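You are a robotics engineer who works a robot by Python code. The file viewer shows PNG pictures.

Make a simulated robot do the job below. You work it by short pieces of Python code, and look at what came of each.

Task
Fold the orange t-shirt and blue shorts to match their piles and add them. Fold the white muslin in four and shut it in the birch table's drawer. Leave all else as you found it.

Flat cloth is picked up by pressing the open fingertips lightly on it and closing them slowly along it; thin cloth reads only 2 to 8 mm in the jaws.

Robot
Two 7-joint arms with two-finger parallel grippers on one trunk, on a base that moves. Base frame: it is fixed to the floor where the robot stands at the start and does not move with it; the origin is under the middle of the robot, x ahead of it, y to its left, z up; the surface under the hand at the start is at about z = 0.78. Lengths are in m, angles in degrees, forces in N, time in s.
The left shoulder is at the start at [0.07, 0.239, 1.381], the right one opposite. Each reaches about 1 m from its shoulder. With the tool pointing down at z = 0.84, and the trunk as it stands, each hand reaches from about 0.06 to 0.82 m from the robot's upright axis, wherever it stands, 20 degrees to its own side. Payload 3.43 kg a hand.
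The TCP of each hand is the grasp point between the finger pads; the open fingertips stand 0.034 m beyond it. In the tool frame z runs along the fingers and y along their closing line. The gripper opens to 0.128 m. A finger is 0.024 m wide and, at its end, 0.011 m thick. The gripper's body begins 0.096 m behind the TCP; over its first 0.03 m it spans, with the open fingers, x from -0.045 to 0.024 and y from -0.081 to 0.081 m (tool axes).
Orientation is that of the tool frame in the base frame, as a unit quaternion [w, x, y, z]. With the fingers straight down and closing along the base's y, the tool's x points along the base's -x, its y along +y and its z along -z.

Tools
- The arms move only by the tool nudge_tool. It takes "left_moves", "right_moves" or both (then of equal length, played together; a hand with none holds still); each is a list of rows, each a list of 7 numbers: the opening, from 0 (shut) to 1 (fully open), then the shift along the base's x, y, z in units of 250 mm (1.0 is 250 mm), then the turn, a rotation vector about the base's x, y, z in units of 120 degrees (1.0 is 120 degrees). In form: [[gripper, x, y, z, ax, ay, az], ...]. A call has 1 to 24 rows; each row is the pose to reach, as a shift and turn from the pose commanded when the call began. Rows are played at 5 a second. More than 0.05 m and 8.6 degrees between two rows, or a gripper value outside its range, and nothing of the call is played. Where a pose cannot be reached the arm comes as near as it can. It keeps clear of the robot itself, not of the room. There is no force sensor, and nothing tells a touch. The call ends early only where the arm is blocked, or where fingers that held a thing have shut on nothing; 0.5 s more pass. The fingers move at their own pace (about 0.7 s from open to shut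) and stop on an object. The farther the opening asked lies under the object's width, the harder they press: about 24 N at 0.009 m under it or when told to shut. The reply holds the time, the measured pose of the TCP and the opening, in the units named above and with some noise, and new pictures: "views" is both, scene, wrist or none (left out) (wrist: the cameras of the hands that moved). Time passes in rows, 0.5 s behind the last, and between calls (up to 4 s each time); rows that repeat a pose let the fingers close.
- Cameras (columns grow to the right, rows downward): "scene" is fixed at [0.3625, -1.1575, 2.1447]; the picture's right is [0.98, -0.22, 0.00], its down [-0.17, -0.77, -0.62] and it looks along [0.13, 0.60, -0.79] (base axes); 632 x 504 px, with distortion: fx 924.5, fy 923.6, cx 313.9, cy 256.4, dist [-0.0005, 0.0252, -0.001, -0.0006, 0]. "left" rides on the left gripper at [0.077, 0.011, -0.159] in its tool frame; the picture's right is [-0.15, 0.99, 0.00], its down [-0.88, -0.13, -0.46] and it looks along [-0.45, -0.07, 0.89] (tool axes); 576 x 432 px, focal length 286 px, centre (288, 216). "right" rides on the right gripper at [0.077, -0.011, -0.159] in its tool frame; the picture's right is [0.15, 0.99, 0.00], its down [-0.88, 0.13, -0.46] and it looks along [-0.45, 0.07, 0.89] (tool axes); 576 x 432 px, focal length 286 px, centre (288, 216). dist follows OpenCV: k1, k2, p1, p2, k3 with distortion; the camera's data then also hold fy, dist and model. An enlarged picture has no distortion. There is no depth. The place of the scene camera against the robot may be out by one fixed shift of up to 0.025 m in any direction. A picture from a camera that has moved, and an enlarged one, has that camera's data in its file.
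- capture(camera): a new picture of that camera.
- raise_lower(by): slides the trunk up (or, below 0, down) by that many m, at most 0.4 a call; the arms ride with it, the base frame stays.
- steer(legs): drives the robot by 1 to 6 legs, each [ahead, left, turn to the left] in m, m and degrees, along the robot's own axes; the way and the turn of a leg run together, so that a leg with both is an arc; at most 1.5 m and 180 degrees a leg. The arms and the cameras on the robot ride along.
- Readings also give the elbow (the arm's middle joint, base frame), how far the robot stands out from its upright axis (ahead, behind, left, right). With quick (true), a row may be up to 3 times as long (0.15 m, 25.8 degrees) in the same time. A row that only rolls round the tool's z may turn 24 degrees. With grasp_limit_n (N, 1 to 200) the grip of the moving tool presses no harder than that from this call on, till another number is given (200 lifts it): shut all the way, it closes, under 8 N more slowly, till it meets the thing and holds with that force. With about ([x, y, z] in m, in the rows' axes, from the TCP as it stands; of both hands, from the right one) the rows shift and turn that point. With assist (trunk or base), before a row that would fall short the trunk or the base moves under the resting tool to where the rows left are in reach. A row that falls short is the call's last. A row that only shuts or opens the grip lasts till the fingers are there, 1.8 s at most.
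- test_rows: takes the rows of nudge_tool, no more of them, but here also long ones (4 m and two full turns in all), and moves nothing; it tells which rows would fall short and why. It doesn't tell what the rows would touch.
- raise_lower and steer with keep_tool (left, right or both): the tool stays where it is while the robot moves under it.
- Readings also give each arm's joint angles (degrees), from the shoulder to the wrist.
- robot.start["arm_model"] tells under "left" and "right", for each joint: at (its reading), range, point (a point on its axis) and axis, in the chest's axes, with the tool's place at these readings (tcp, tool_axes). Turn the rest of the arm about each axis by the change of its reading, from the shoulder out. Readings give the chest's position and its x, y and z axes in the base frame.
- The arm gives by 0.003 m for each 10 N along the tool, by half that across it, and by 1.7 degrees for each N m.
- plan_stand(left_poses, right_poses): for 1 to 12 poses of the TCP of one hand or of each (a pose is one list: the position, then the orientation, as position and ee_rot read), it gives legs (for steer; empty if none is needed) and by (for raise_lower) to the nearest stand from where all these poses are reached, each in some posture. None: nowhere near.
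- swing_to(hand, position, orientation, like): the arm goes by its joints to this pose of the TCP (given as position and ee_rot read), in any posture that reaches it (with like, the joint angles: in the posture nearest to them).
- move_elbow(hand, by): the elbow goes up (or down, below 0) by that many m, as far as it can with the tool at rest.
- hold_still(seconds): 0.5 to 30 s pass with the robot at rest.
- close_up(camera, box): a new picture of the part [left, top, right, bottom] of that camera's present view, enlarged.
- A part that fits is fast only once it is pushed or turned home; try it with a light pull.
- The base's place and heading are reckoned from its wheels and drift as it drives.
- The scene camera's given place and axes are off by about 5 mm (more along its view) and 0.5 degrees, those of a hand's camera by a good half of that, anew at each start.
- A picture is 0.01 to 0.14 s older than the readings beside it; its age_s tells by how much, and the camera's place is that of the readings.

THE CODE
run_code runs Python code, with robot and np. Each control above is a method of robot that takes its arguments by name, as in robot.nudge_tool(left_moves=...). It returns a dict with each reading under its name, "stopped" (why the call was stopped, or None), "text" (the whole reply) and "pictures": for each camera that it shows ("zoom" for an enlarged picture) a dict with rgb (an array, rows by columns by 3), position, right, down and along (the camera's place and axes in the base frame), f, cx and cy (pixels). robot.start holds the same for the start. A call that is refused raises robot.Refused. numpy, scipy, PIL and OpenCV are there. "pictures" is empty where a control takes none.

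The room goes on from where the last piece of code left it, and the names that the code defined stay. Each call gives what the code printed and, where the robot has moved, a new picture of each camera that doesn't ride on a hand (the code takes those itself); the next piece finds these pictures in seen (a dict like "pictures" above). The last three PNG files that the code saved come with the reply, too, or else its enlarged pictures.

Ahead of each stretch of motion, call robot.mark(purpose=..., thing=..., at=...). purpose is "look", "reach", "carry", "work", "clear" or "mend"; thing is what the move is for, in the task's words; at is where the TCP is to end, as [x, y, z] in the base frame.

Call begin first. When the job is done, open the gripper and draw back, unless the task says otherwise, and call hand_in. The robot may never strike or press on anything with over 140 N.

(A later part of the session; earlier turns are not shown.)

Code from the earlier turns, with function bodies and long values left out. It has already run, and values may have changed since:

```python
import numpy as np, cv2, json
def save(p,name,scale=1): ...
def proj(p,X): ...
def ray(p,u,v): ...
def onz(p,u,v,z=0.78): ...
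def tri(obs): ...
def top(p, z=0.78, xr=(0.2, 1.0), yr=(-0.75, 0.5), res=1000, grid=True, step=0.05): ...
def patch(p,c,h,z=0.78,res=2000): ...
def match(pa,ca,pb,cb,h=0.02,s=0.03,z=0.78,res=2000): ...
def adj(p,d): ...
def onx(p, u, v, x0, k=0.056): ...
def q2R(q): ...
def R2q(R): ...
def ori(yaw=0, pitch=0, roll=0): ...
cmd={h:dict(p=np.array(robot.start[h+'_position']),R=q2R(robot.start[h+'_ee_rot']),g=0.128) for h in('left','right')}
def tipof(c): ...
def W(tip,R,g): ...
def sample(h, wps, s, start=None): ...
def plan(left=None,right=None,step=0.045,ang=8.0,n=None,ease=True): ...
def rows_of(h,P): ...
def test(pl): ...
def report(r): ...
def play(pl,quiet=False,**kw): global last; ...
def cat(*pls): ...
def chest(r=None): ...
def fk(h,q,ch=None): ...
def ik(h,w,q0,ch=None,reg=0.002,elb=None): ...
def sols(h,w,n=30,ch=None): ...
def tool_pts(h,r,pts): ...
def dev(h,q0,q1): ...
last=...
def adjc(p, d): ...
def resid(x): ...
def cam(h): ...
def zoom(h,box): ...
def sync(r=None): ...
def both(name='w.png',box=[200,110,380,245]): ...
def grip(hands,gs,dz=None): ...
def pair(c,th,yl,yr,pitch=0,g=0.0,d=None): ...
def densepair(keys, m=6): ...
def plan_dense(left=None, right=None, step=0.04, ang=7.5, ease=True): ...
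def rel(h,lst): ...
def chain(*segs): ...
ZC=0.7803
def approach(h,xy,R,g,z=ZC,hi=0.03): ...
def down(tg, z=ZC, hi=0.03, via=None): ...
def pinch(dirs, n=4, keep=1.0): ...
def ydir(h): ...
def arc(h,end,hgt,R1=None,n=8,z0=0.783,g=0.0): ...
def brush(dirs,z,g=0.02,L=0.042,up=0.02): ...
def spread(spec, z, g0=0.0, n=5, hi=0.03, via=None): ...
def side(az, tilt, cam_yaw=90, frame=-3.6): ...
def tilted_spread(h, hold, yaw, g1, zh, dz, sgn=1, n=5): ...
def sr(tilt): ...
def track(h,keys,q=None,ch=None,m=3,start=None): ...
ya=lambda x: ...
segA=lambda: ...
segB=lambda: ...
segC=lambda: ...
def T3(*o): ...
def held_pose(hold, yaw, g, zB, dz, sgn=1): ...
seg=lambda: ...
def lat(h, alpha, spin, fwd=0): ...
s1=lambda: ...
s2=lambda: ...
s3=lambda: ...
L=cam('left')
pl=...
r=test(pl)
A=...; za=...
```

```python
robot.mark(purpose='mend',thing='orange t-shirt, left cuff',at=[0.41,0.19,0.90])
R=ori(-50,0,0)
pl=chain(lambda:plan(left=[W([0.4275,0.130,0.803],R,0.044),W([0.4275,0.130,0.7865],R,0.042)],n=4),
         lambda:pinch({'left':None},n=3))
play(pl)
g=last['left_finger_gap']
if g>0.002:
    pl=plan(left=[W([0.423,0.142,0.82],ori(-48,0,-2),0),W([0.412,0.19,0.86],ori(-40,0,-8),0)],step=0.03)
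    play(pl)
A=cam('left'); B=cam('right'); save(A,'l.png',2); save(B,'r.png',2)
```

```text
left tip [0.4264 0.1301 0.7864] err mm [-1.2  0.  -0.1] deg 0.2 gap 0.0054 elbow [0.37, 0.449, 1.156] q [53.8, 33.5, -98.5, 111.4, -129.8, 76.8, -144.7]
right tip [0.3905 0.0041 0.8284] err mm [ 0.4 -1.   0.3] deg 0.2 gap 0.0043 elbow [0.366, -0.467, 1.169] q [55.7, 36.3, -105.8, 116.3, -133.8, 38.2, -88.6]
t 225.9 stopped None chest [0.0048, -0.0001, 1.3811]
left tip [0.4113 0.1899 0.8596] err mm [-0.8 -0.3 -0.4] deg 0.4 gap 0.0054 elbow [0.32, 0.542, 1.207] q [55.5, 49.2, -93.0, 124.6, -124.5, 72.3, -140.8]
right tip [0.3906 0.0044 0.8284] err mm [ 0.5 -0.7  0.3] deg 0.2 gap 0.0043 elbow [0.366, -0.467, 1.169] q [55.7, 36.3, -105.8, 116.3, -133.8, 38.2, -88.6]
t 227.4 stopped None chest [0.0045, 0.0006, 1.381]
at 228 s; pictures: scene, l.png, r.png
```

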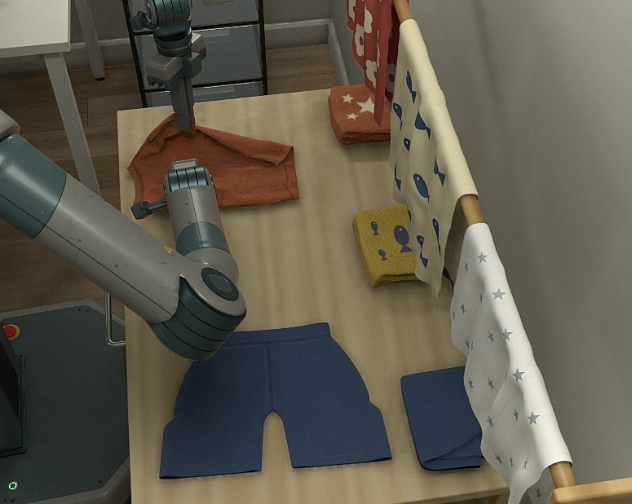

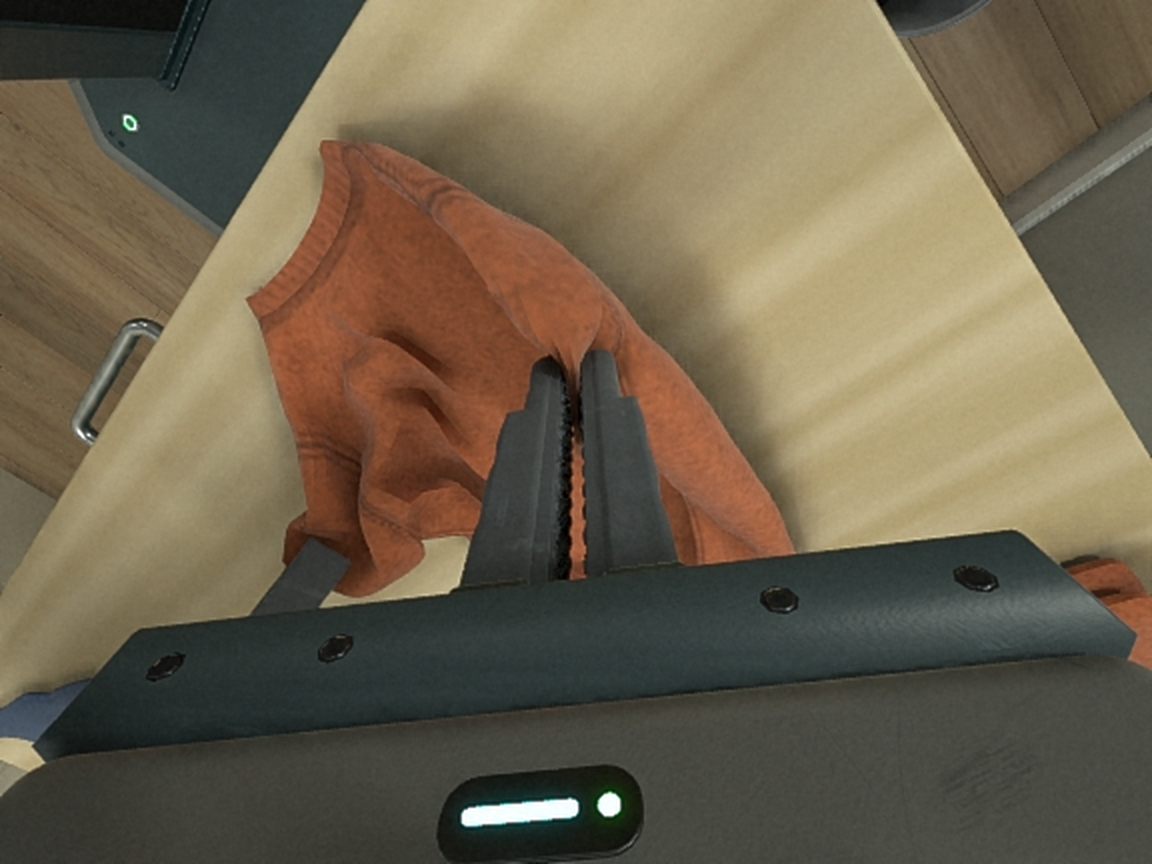

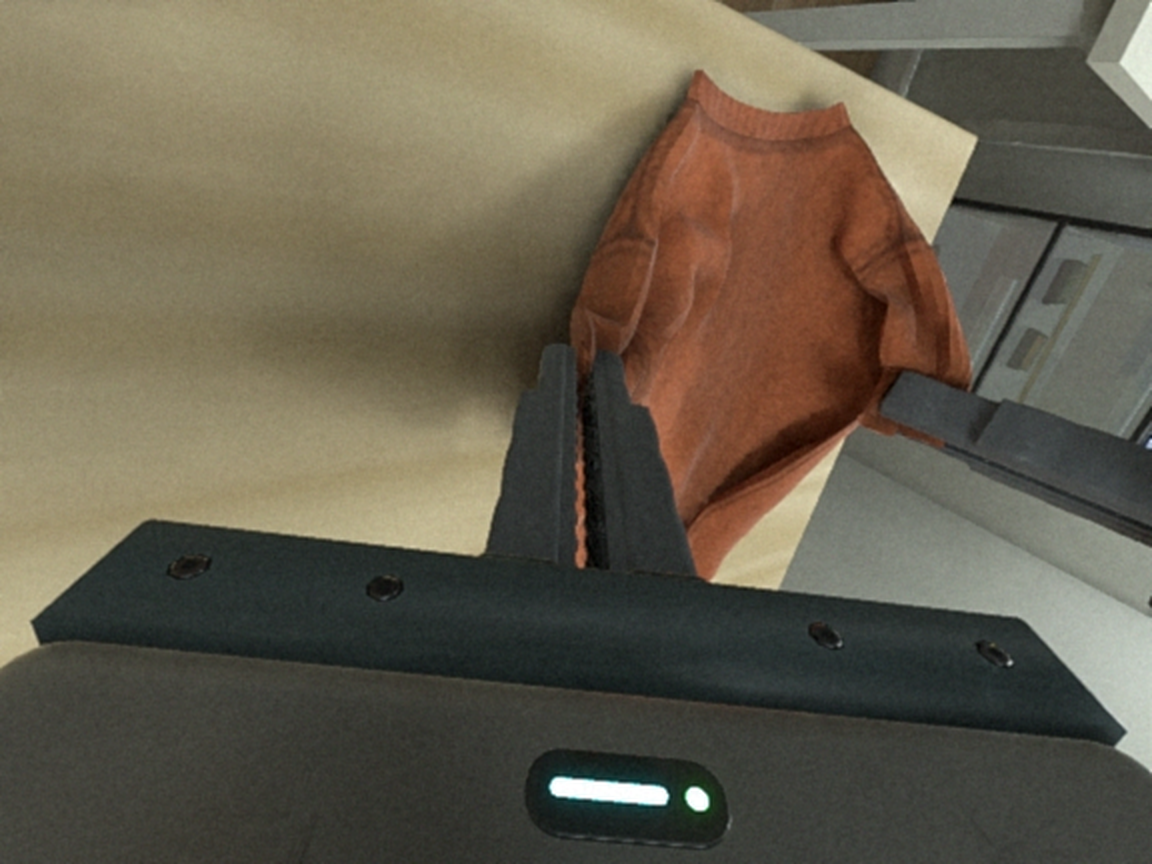

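```python
robot.mark(purpose='mend',thing='orange t-shirt, spread by the cuffs',at=[0.42,0.24,0.83])
pl=plan(left=[W([0.415,0.222,0.85],ori(-22,0,-18),0),W([0.42,0.24,0.825],ori(-5,0,-28),0)],
        right=[W([0.405,-0.04,0.83],ori(0,0,35),0),W([0.42,-0.07,0.822],ori(0,0,35),0)],step=0.025)
r=test(pl)
if 'every row' in r['text']:
    play(pl); A=cam('left'); B=cam('right'); save(A,'l.png',2); save(B,'r.png',2)
```

```text
7 rows: every row is in reach
left tip [0.4189 0.2404 0.8247] err mm [-1.   0.3 -0.3] deg 0.3 gap 0.0051 elbow [0.2319, 0.603, 1.22] q [44.4, 62.2, -85.9, 112.4, -104.1, 44.0, -140.2]
right tip [ 0.4206 -0.07    0.8221] err mm [ 0.5 -0.1  0. ] deg 0.2 gap 0.0043 elbow [0.355, -0.513, 1.213] q [61.4, 43.6, -111.5, 112.9, -121.2, 28.8, -102.7]
t 229.7 stopped None chest [0.0044, 0.0007, 1.3811]
at 230 s; pictures: scene, l.png, r.png
```

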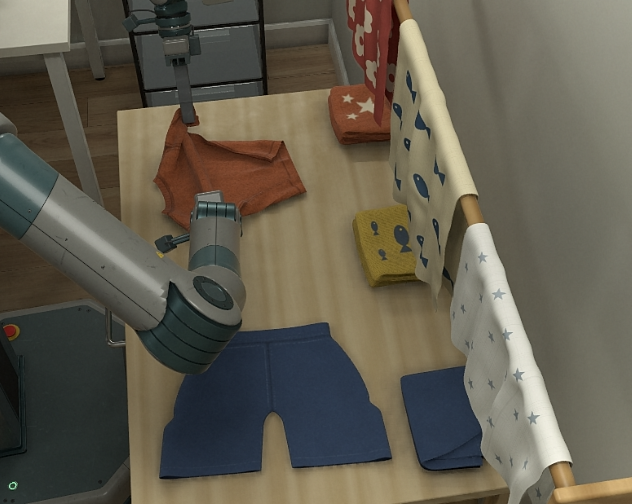

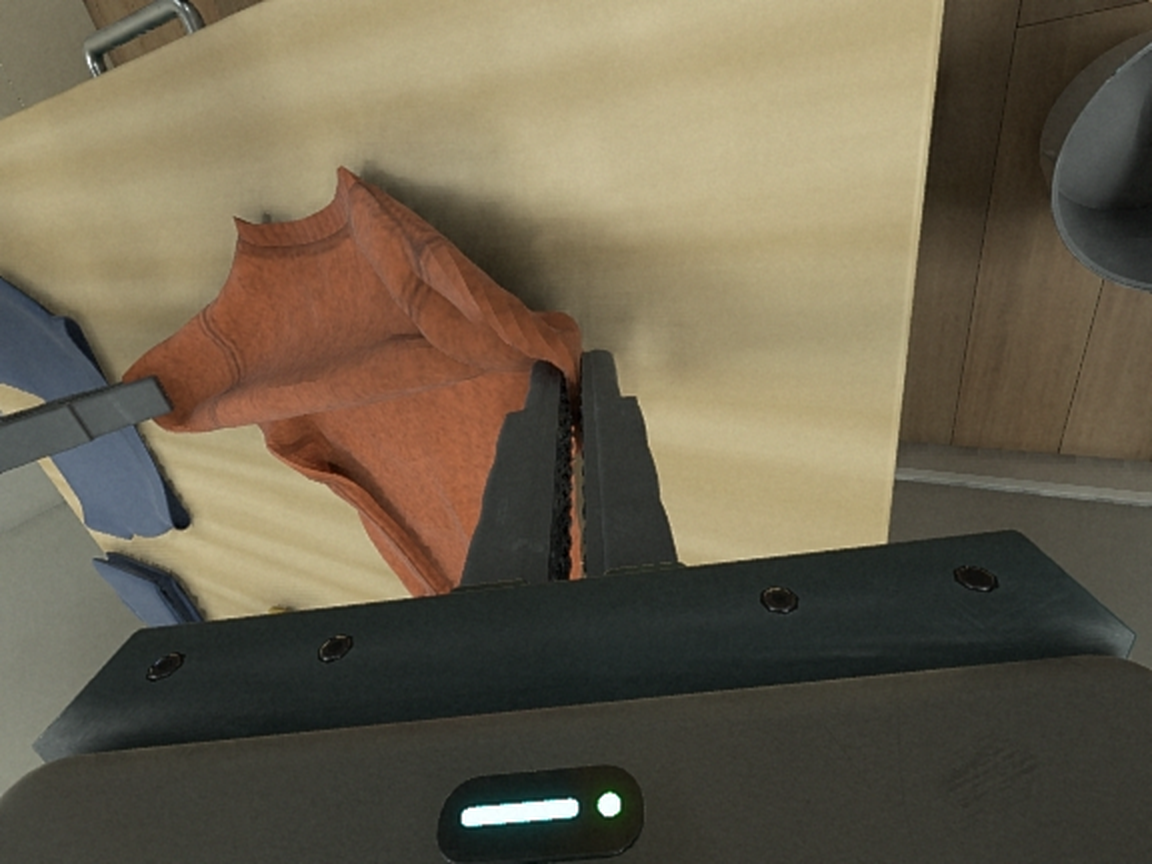

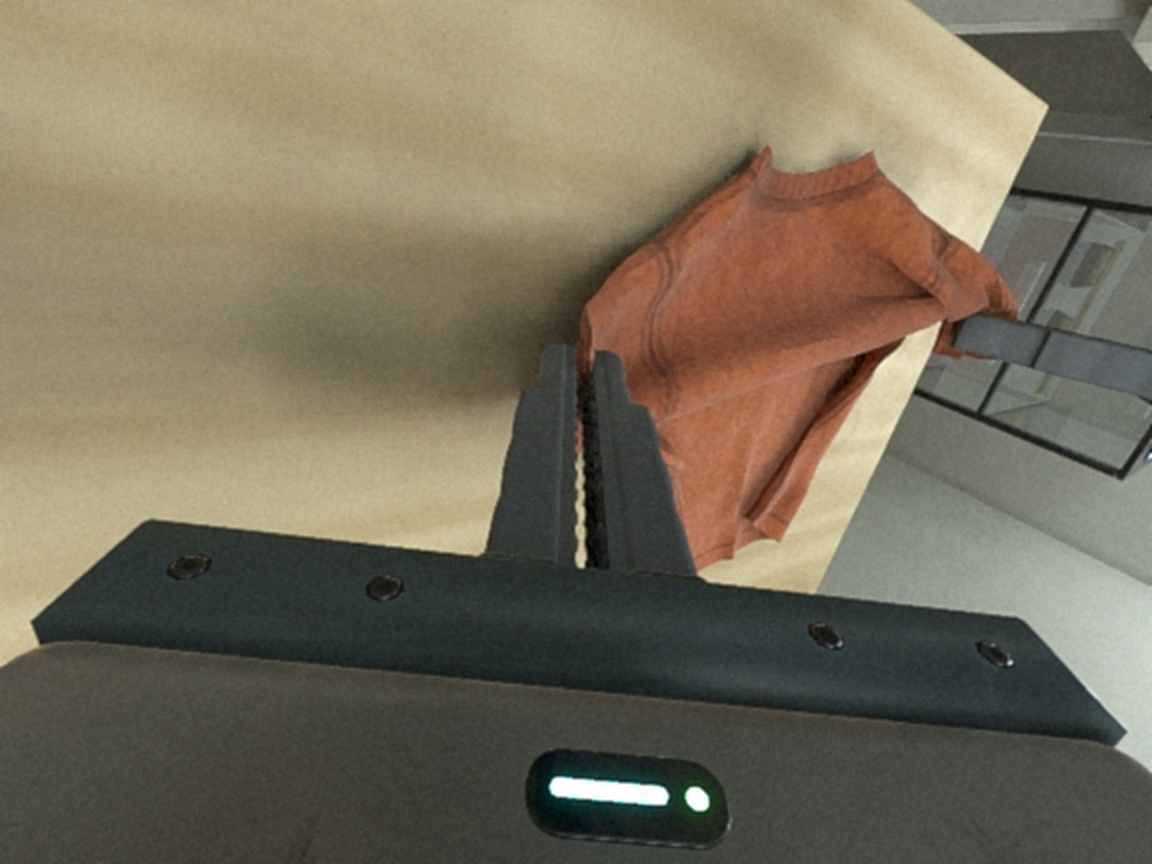

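```python
robot.mark(purpose='mend',thing='orange t-shirt, spread by the cuffs',at=[0.40,0.248,0.79])
pl=plan(left=[W([0.412,0.247,0.808],ori(0,0,-30),0),W([0.40,0.249,0.790],ori(0,0,-32),0)],
        right=[W([0.412,-0.078,0.807],ori(0,0,35),0),W([0.40,-0.081,0.790],ori(0,0,35),0)],step=0.015)
r=test(pl)
if 'every row' in r['text']:
    play(pl); A=cam('left'); B=cam('right'); save(A,'l.png',2); save(B,'r.png',2)
```

```text
4 rows: every row is in reach
left tip [0.3986 0.2489 0.7898] err mm [-1.4 -0.2 -0.1] deg 0.3 gap 0.0054 elbow [0.214, 0.605, 1.208] q [39.2, 62.7, -86.1, 107.8, -98.0, 36.8, -145.8]
right tip [ 0.4005 -0.0807  0.7904] err mm [0.4 0.2 0.3] deg 0.2 gap 0.0043 elbow [0.338, -0.517, 1.193] q [57.0, 44.3, -111.5, 111.0, -124.9, 26.6, -103.3]
t 231.1 stopped None chest [0.0041, 0.0007, 1.3811]
at 231 s; pictures: scene, l.png, r.png
```

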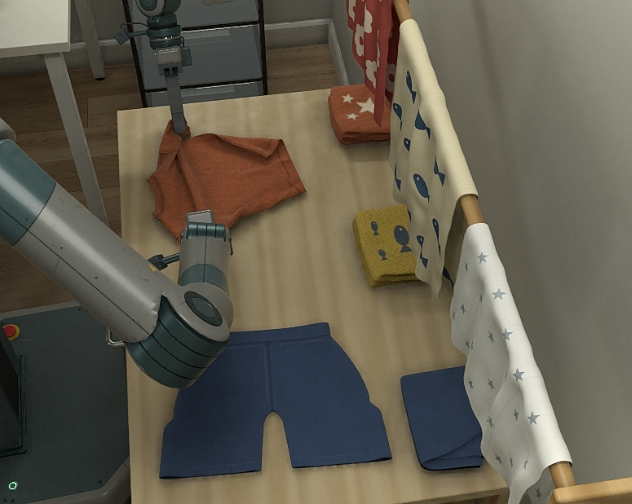

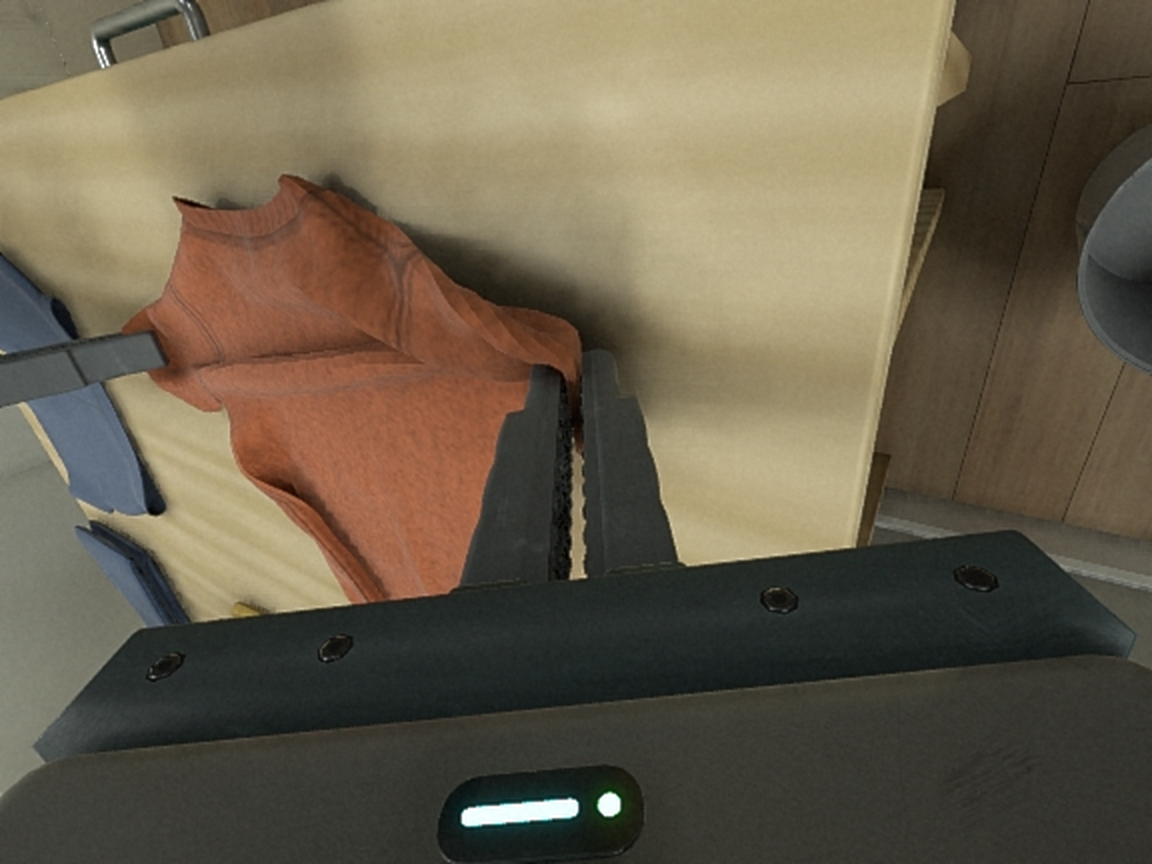

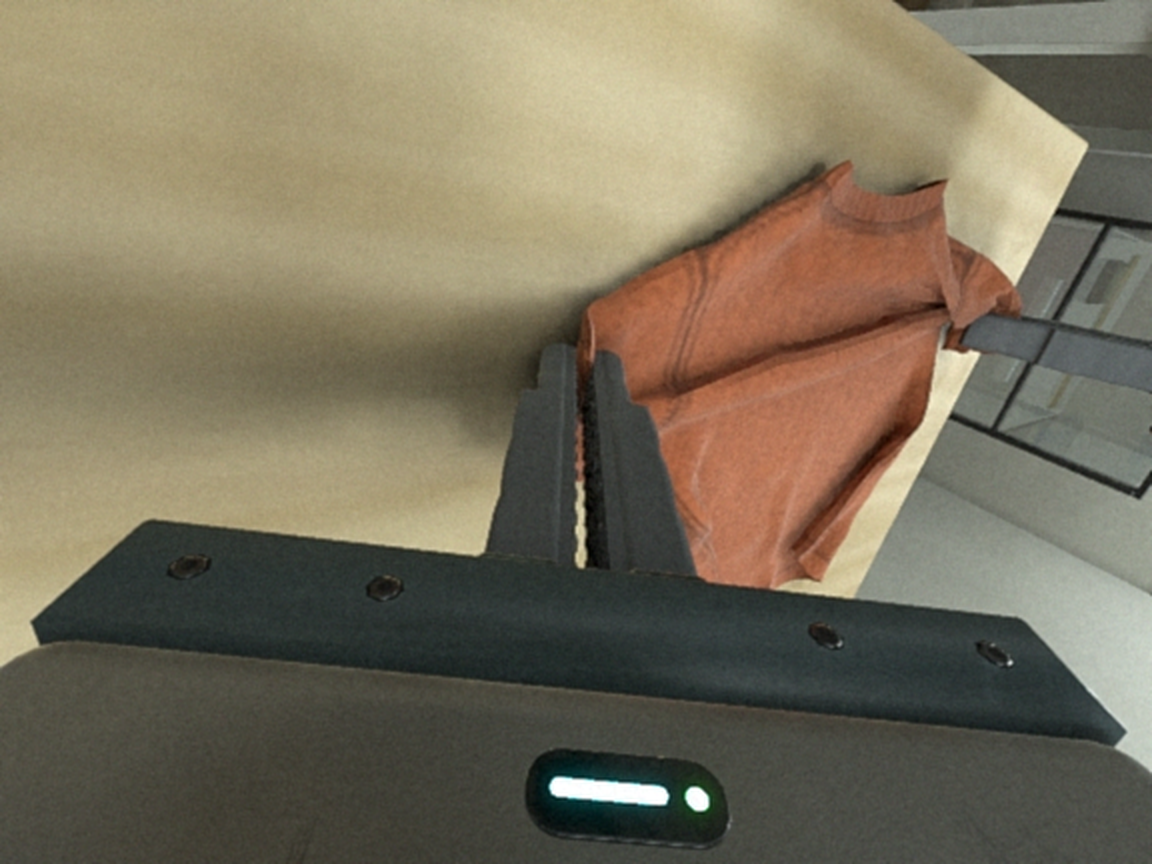

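```python
za=zoom('left',[110,70,310,220]); zb=zoom('right',[380,70,540,190]); zs=zoom('scene',[130,105,320,256])
save(za,'a.png',1.5); save(zb,'b.png',1.5); save(zs,'s.png',1.5)
```

```text
at 231 s; pictures: a.png, b.png, s.png
```

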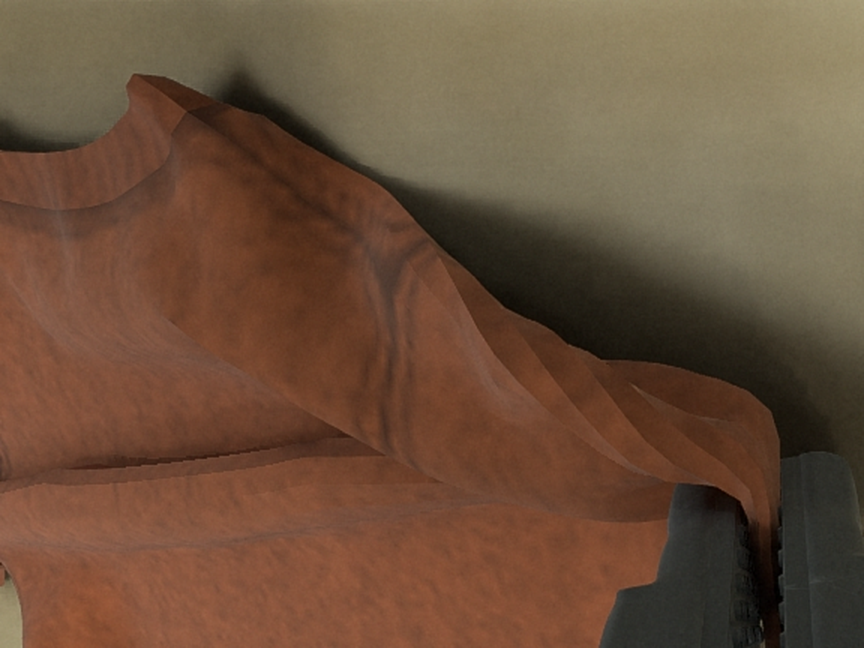

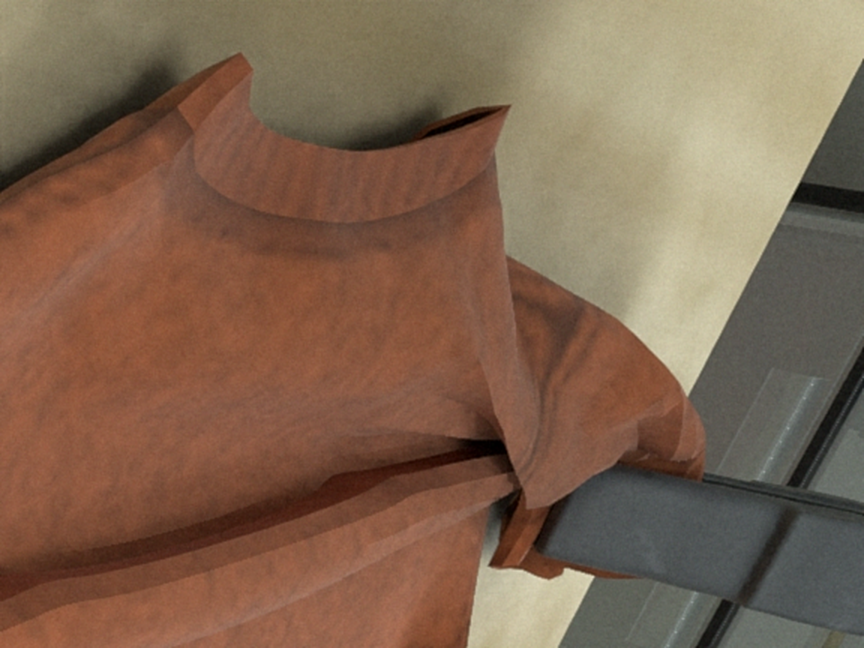

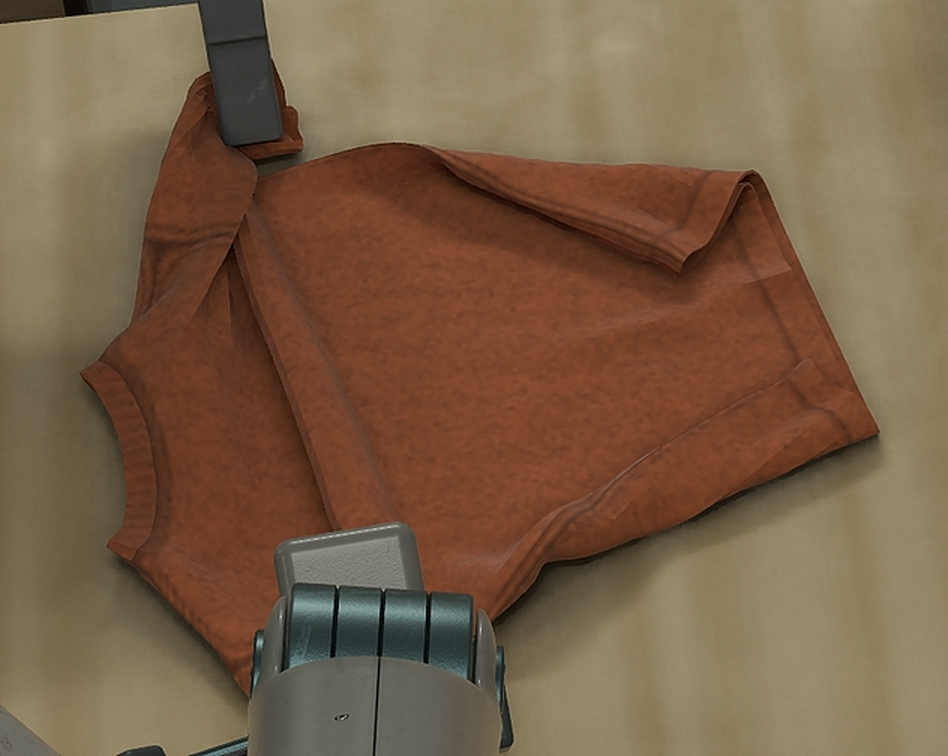

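```python
robot.mark(purpose='clear',thing='orange t-shirt, left cuff',at=[0.40,0.24,0.83])
R=ori(-68,0,0)
pl=chain(lambda:plan(left=[W([0.402,0.243,0.806],ori(-35,0,-14),0),W([0.402,0.238,0.797],R,0)]),
   lambda:{'left':[W([0.402,0.238,0.788],R,0.0),W([0.402,0.238,0.7865],R,0.014),W([0.402,0.238,0.7855],R,0.028),W([0.402,0.238,0.7855],R,0.042),W([0.402,0.238,0.7855],R,0.056),W([0.402,0.238,0.787],R,0.06)]},
   lambda:plan(left=[W([0.402,0.238,0.81],R,0.06),W([0.402,0.23,0.84],ori(-45,0,0),0.06)]))
r=test(pl)
if 'every row' in r['text']:
    play(pl); A=cam('left'); B=cam('right'); save(A,'l.png',2); zs=zoom('scene',[130,105,320,256]); save(zs,'s.png',1.5)
```

```text
22 rows: every row is in reach
left tip [0.4011 0.2301 0.84  ] err mm [-0.9 -0.1  0. ] deg 0.3 gap 0.0605 elbow [0.313, 0.544, 1.2] q [53.6, 49.5, -94.0, 124.0, -128.2, 78.5, -145.4]
right tip [ 0.4006 -0.0815  0.7904] err mm [ 0.5 -0.6  0.3] deg 0.2 gap 0.0043 elbow [0.338, -0.517, 1.193] q [57.0, 44.4, -111.4, 111.1, -125.0, 26.8, -103.1]
t 236.2 stopped None chest [0.0045, 0.0002, 1.3811]
at 236 s; pictures: scene, l.png, s.png
```

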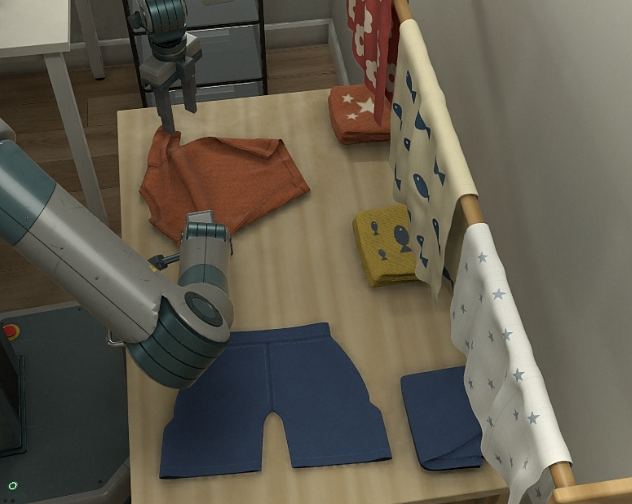

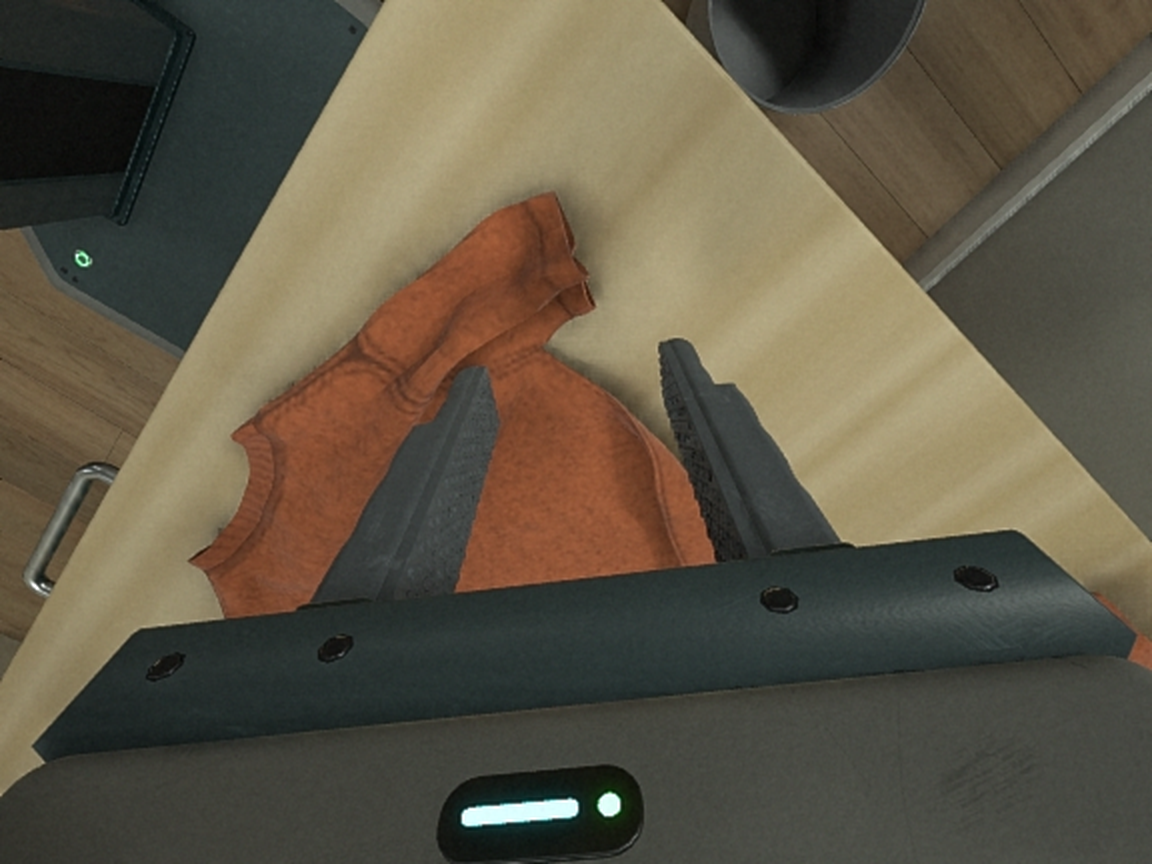

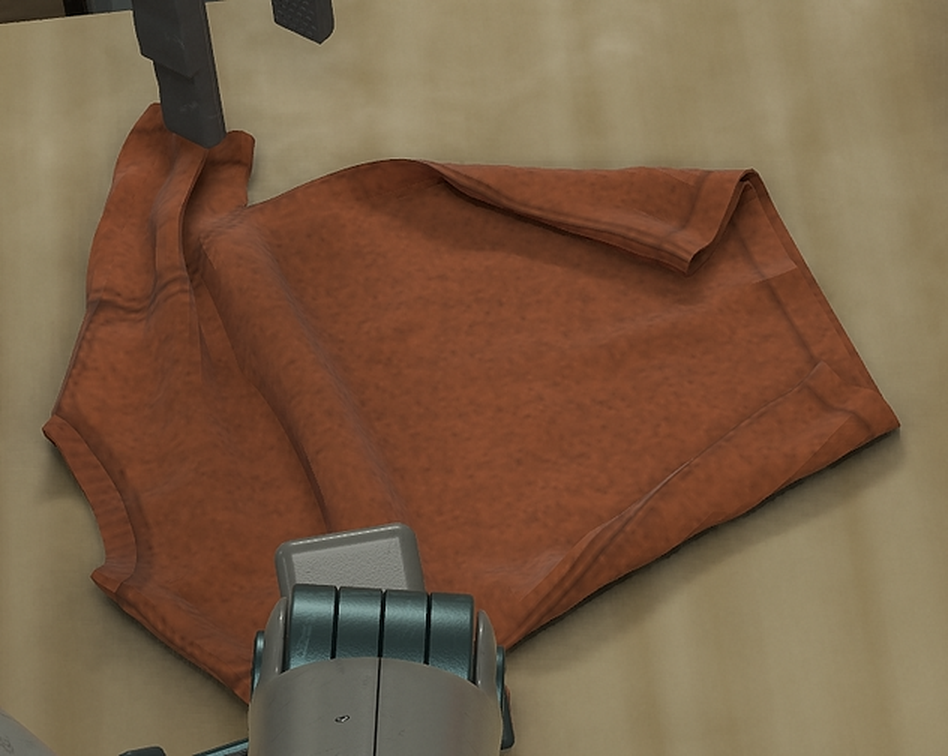

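```python
robot.mark(purpose='clear',thing='orange t-shirt, right cuff',at=[0.41,-0.05,0.86])
R=cmd['right']['R']
pl=chain(lambda:{'right':[W([0.40,-0.081,0.793],R,0.014),W([0.40,-0.083,0.797],R,0.03),W([0.40,-0.086,0.802],R,0.045)]},
   lambda:plan(right=[W([0.40,-0.095,0.828],ori(-5,0,30),0.045),W([0.41,-0.05,0.86],ori(-40,0,12),0.04)]))
r=test(pl)
if 'every row' in r['text']:
    play(pl); A=cam('left'); B=cam('right'); save(B,'r.png',2); zs=zoom('scene',[120,105,330,272])
    save(np.hstack([top(p,0.783,xr=(0.24,0.70),yr=(-0.17,0.32),res=1500,step=0.025) for p in (zs,B)]),'t.png')
```

```text
10 rows: every row is in reach
left tip [0.4011 0.2304 0.84  ] err mm [-0.9  0.2  0. ] deg 0.3 gap 0.0605 elbow [0.313, 0.544, 1.2] q [53.7, 49.5, -94.0, 124.1, -128.2, 78.5, -145.5]
right tip [ 0.4101 -0.0506  0.8602] err mm [ 0.2 -0.5  0.2] deg 0.2 gap 0.0397 elbow [0.398, -0.439, 1.188] q [60.3, 32.0, -99.3, 120.6, -125.4, 70.6, -46.7]
t 238.8 stopped None chest [0.0046, 0.0005, 1.3809]
at 239 s; pictures: scene, r.png, t.png
```

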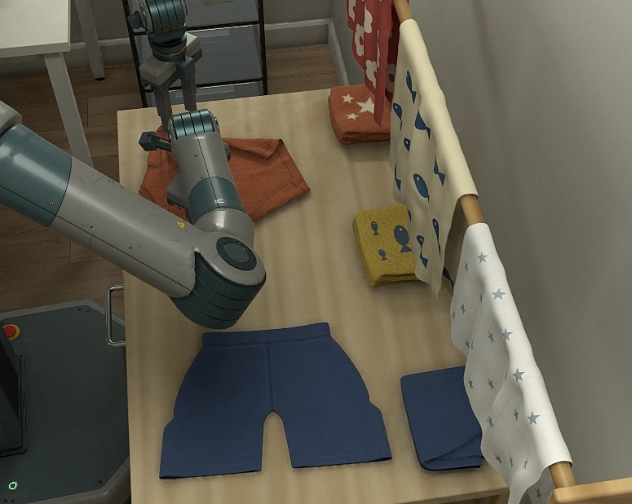

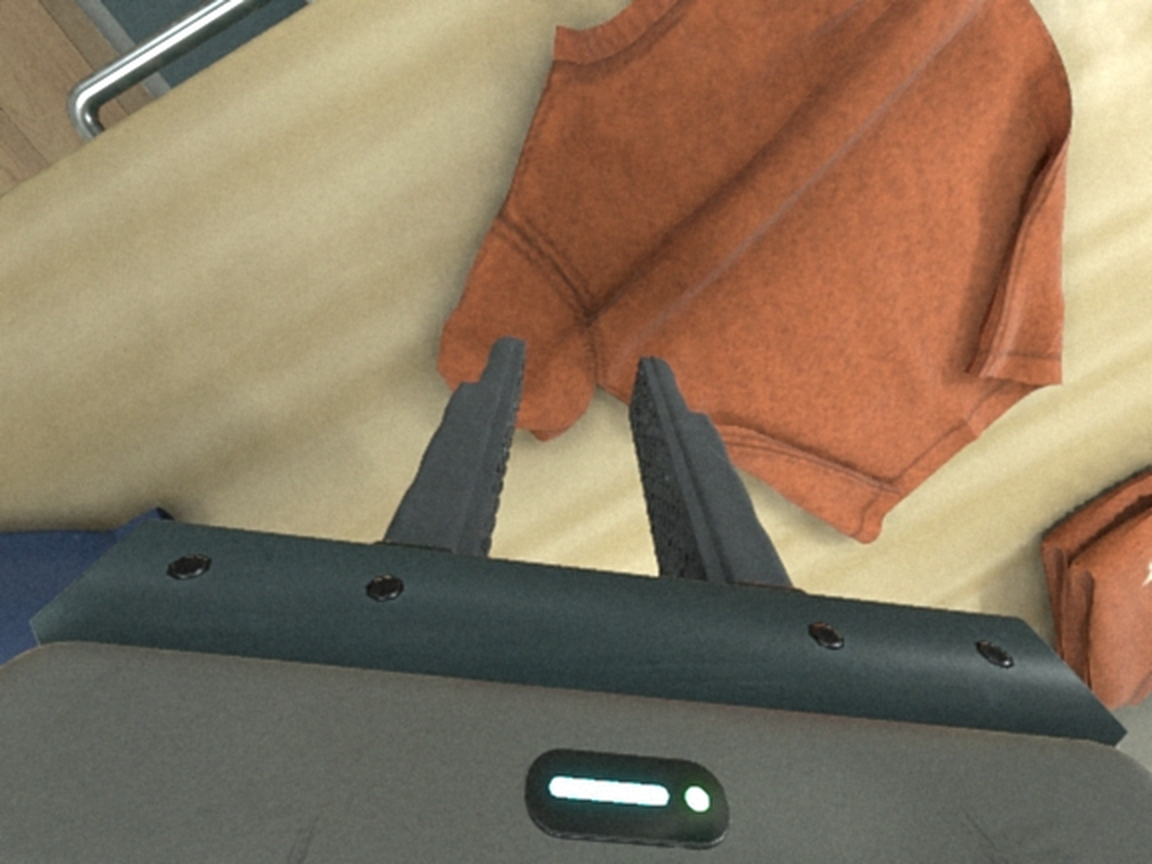

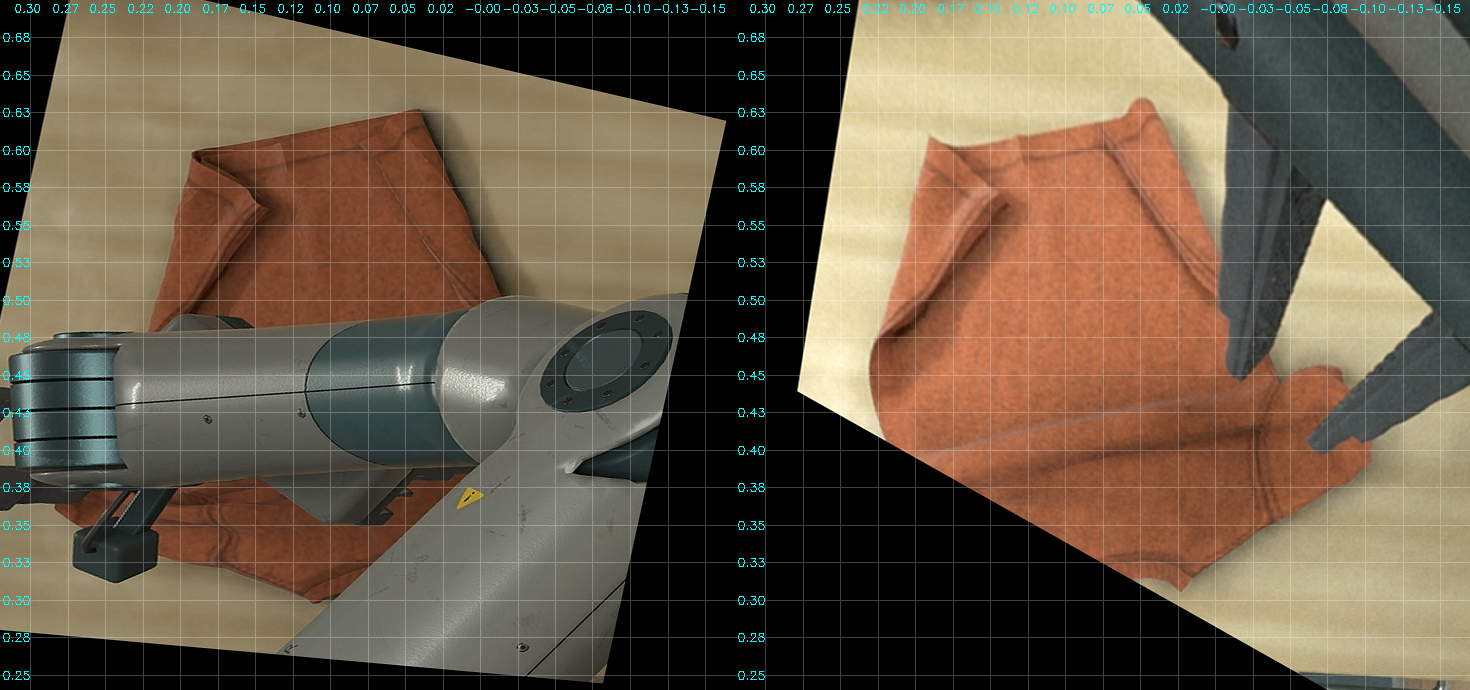

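```python
save(np.hstack([top(p,0.783,xr=(0.26,0.52),yr=(0.0,0.31),res=2400,step=0.02) for p in (A,)]),'t.png')
zb=zoom('right',[200,130,340,235]); save(zb,'b.png',1.5)
```

```text
at 239 s; pictures: t.png, b.png
```

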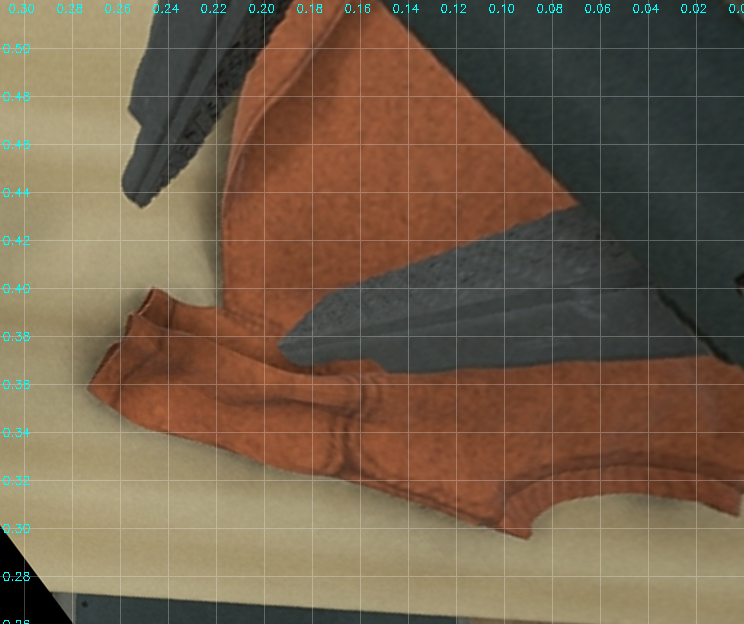

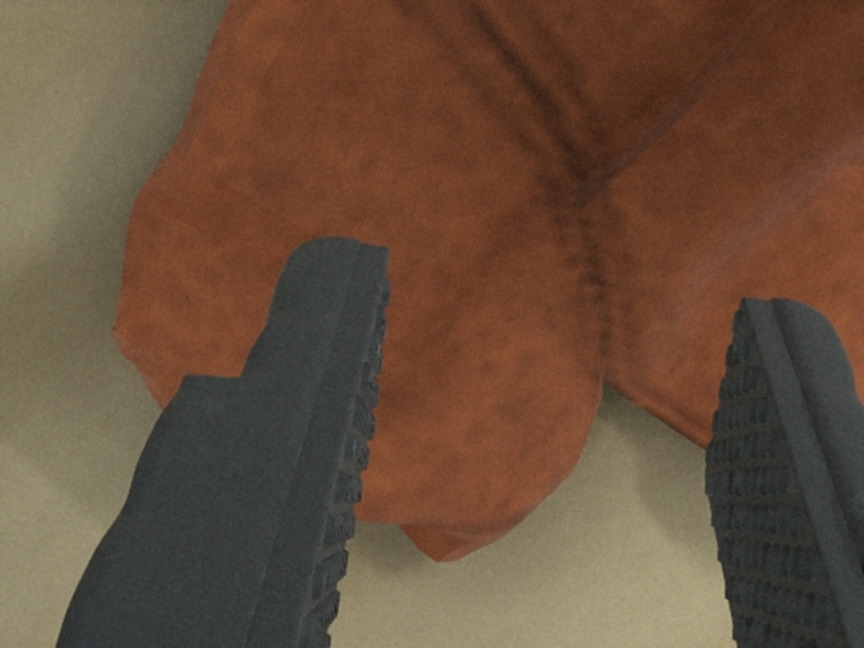

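```python
robot.mark(purpose='mend',thing='orange t-shirt, smooth the cross ridge',at=[0.41,0.03,0.815])
RL=ori(-72,0,0); RR=ori(-81,0,0)
def sp(spec,z,n=5,up=0.012):
    out={}
    for h,(xy,R,g0,g1) in spec.items():
        out[h]=[W([*xy,z],R,g0+(g1-g0)*i/n) for i in range(1,n+1)]+[W([*xy,z+up],R,g1)]
    return out
spec={'left':([0.366,0.190],RL,0.044,0.080),'right':([0.408,0.025],RR,0.075,0.118)}
pl=chain(lambda:down({h:(s[0],s[1],s[2]) for h,s in spec.items()},hi=0.04),lambda:sp(spec,ZC),
   lambda:plan(left=[W([0.375,0.195,0.82],ori(-65,0,0),0.07),W([0.42,0.20,0.86],ori(-30,0,0),0.04)],right=[W([0.41,0.02,0.82],ori(-75,0,3),0.10),W([0.44,0.0,0.86],ori(-40,0,15),0.05)]))
r=test(pl)
if 'every row' in r['text']:
    play(pl); A=cam('left'); B=cam('right'); zs=zoom('scene',[120,105,330,272])
    save(np.hstack([top(p,0.783,xr=(0.24,0.70),yr=(-0.17,0.32),res=1500,step=0.025) for p in (A,B)]),'t.png'); save(zs,'s.png',1.5)
```

```text
23 rows: every row is in reach
left tip [0.4191 0.2006 0.86  ] err mm [-0.9  0.5 -0. ] deg 0.4 gap 0.0394 elbow [0.33, 0.522, 1.189] q [53.5, 45.5, -89.1, 123.5, -125.6, 83.5, -129.8]
right tip [ 0.4404 -0.001   0.8605] err mm [ 0.5 -0.8  0.6] deg 0.4 gap 0.0502 elbow [0.413, -0.403, 1.181] q [60.3, 26.7, -96.8, 113.7, -122.9, 68.4, -49.1]
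t 245.0 stopped None chest [0.005, 0.0008, 1.3809]
at 245 s; pictures: scene, t.png, s.png
```

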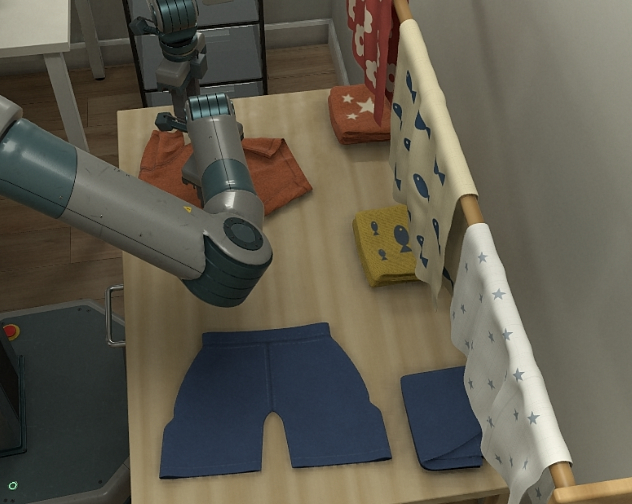

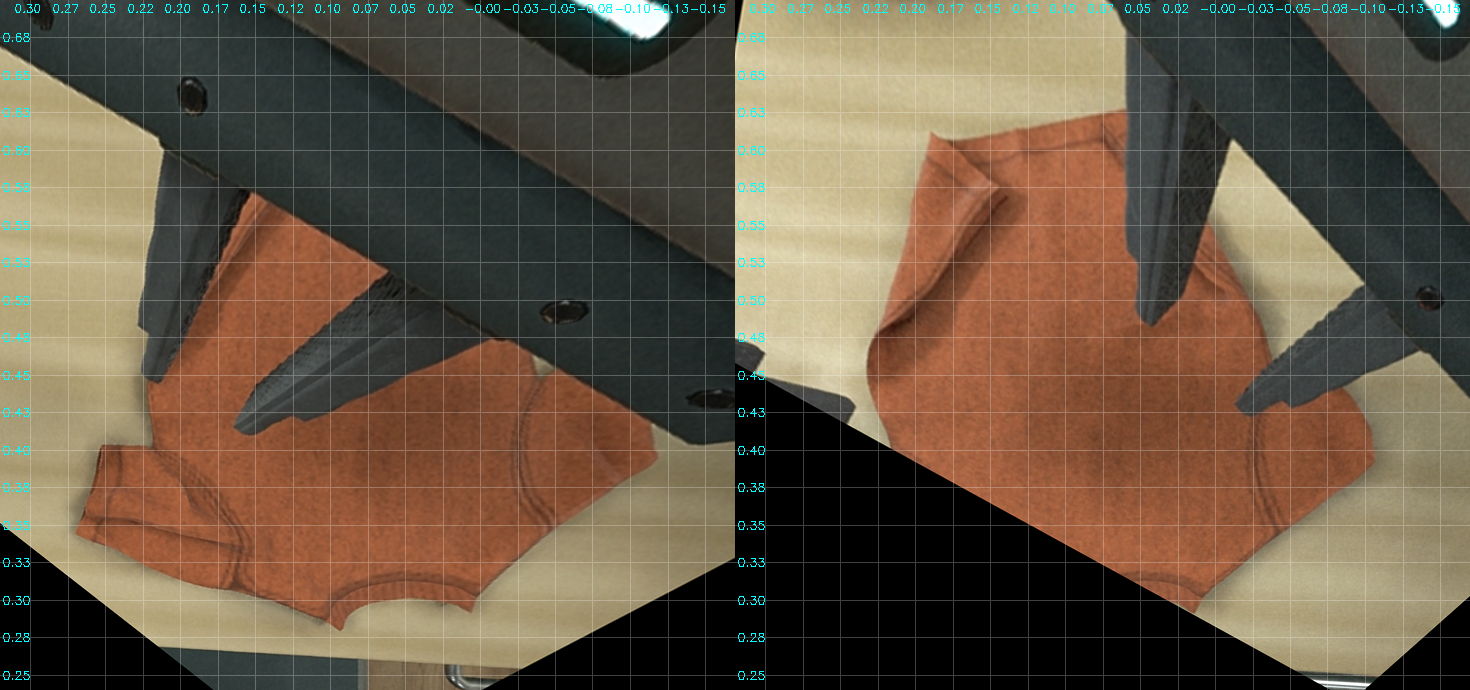

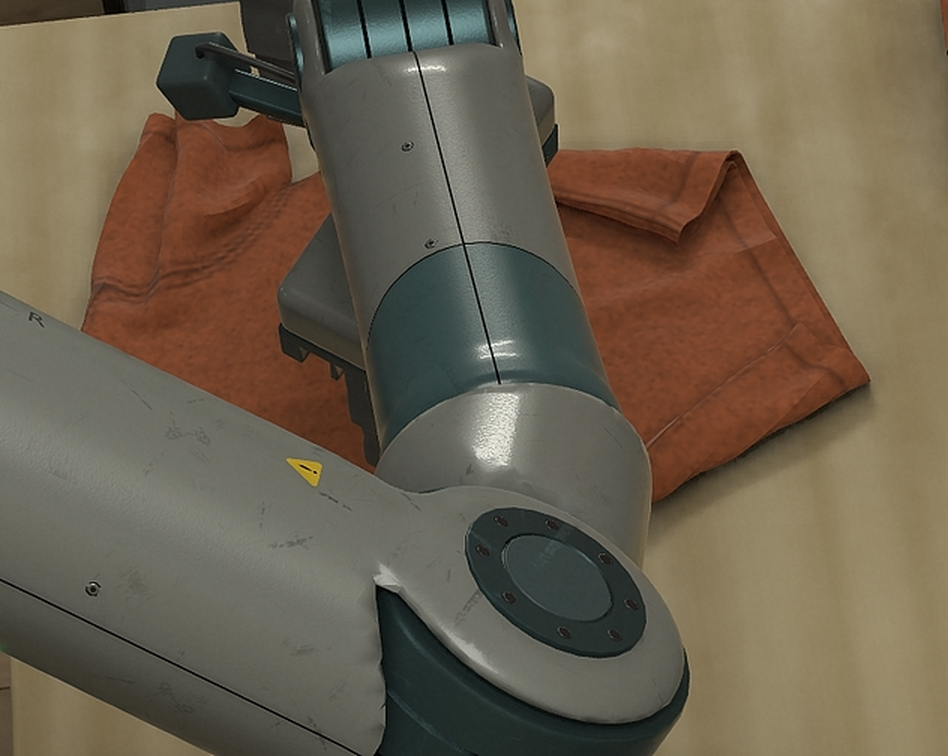

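```python
robot.mark(purpose='reach',thing='orange t-shirt, both cuffs',at=[0.378,0.237,0.78])
pl=plan(left=[W([0.378,0.2365,0.82],ori(0,0,0),0.028)],right=[W([0.425,-0.085,0.82],ori(15,0,0),0.04)])
r=test(pl)
if 'every row' in r['text']:
    play(pl); A2=cam('left'); B2=cam('right'); za,zb=both(box=[210,120,370,240])
    save(np.hstack([top(A2,0.783,xr=(0.26,0.48),yr=(0.08,0.30),res=3000,step=0.02),top(B2,0.783,xr=(0.28,0.50),yr=(-0.16,0.06),res=3000,step=0.02)[:660]]),'t.png')
```

```text
9 rows: every row is in reach
left tip [0.3769 0.2371 0.8196] err mm [-1.   0.4 -0.4] deg 0.4 gap 0.0273 elbow [0.276, 0.549, 1.167] q [43.2, 50.5, -86.1, 124.7, -133.1, 81.3, -103.3]
right tip [ 0.4249 -0.0861  0.82  ] err mm [-0.1 -1.   0. ] deg 0.1 gap 0.0402 elbow [0.438, -0.396, 1.226] q [69.0, 25.4, -114.2, 113.5, -122.9, 69.6, -96.5]
t 247.5 stopped None chest [0.0047, 0.001, 1.3816]
at 248 s; pictures: scene, w.png, t.png
```

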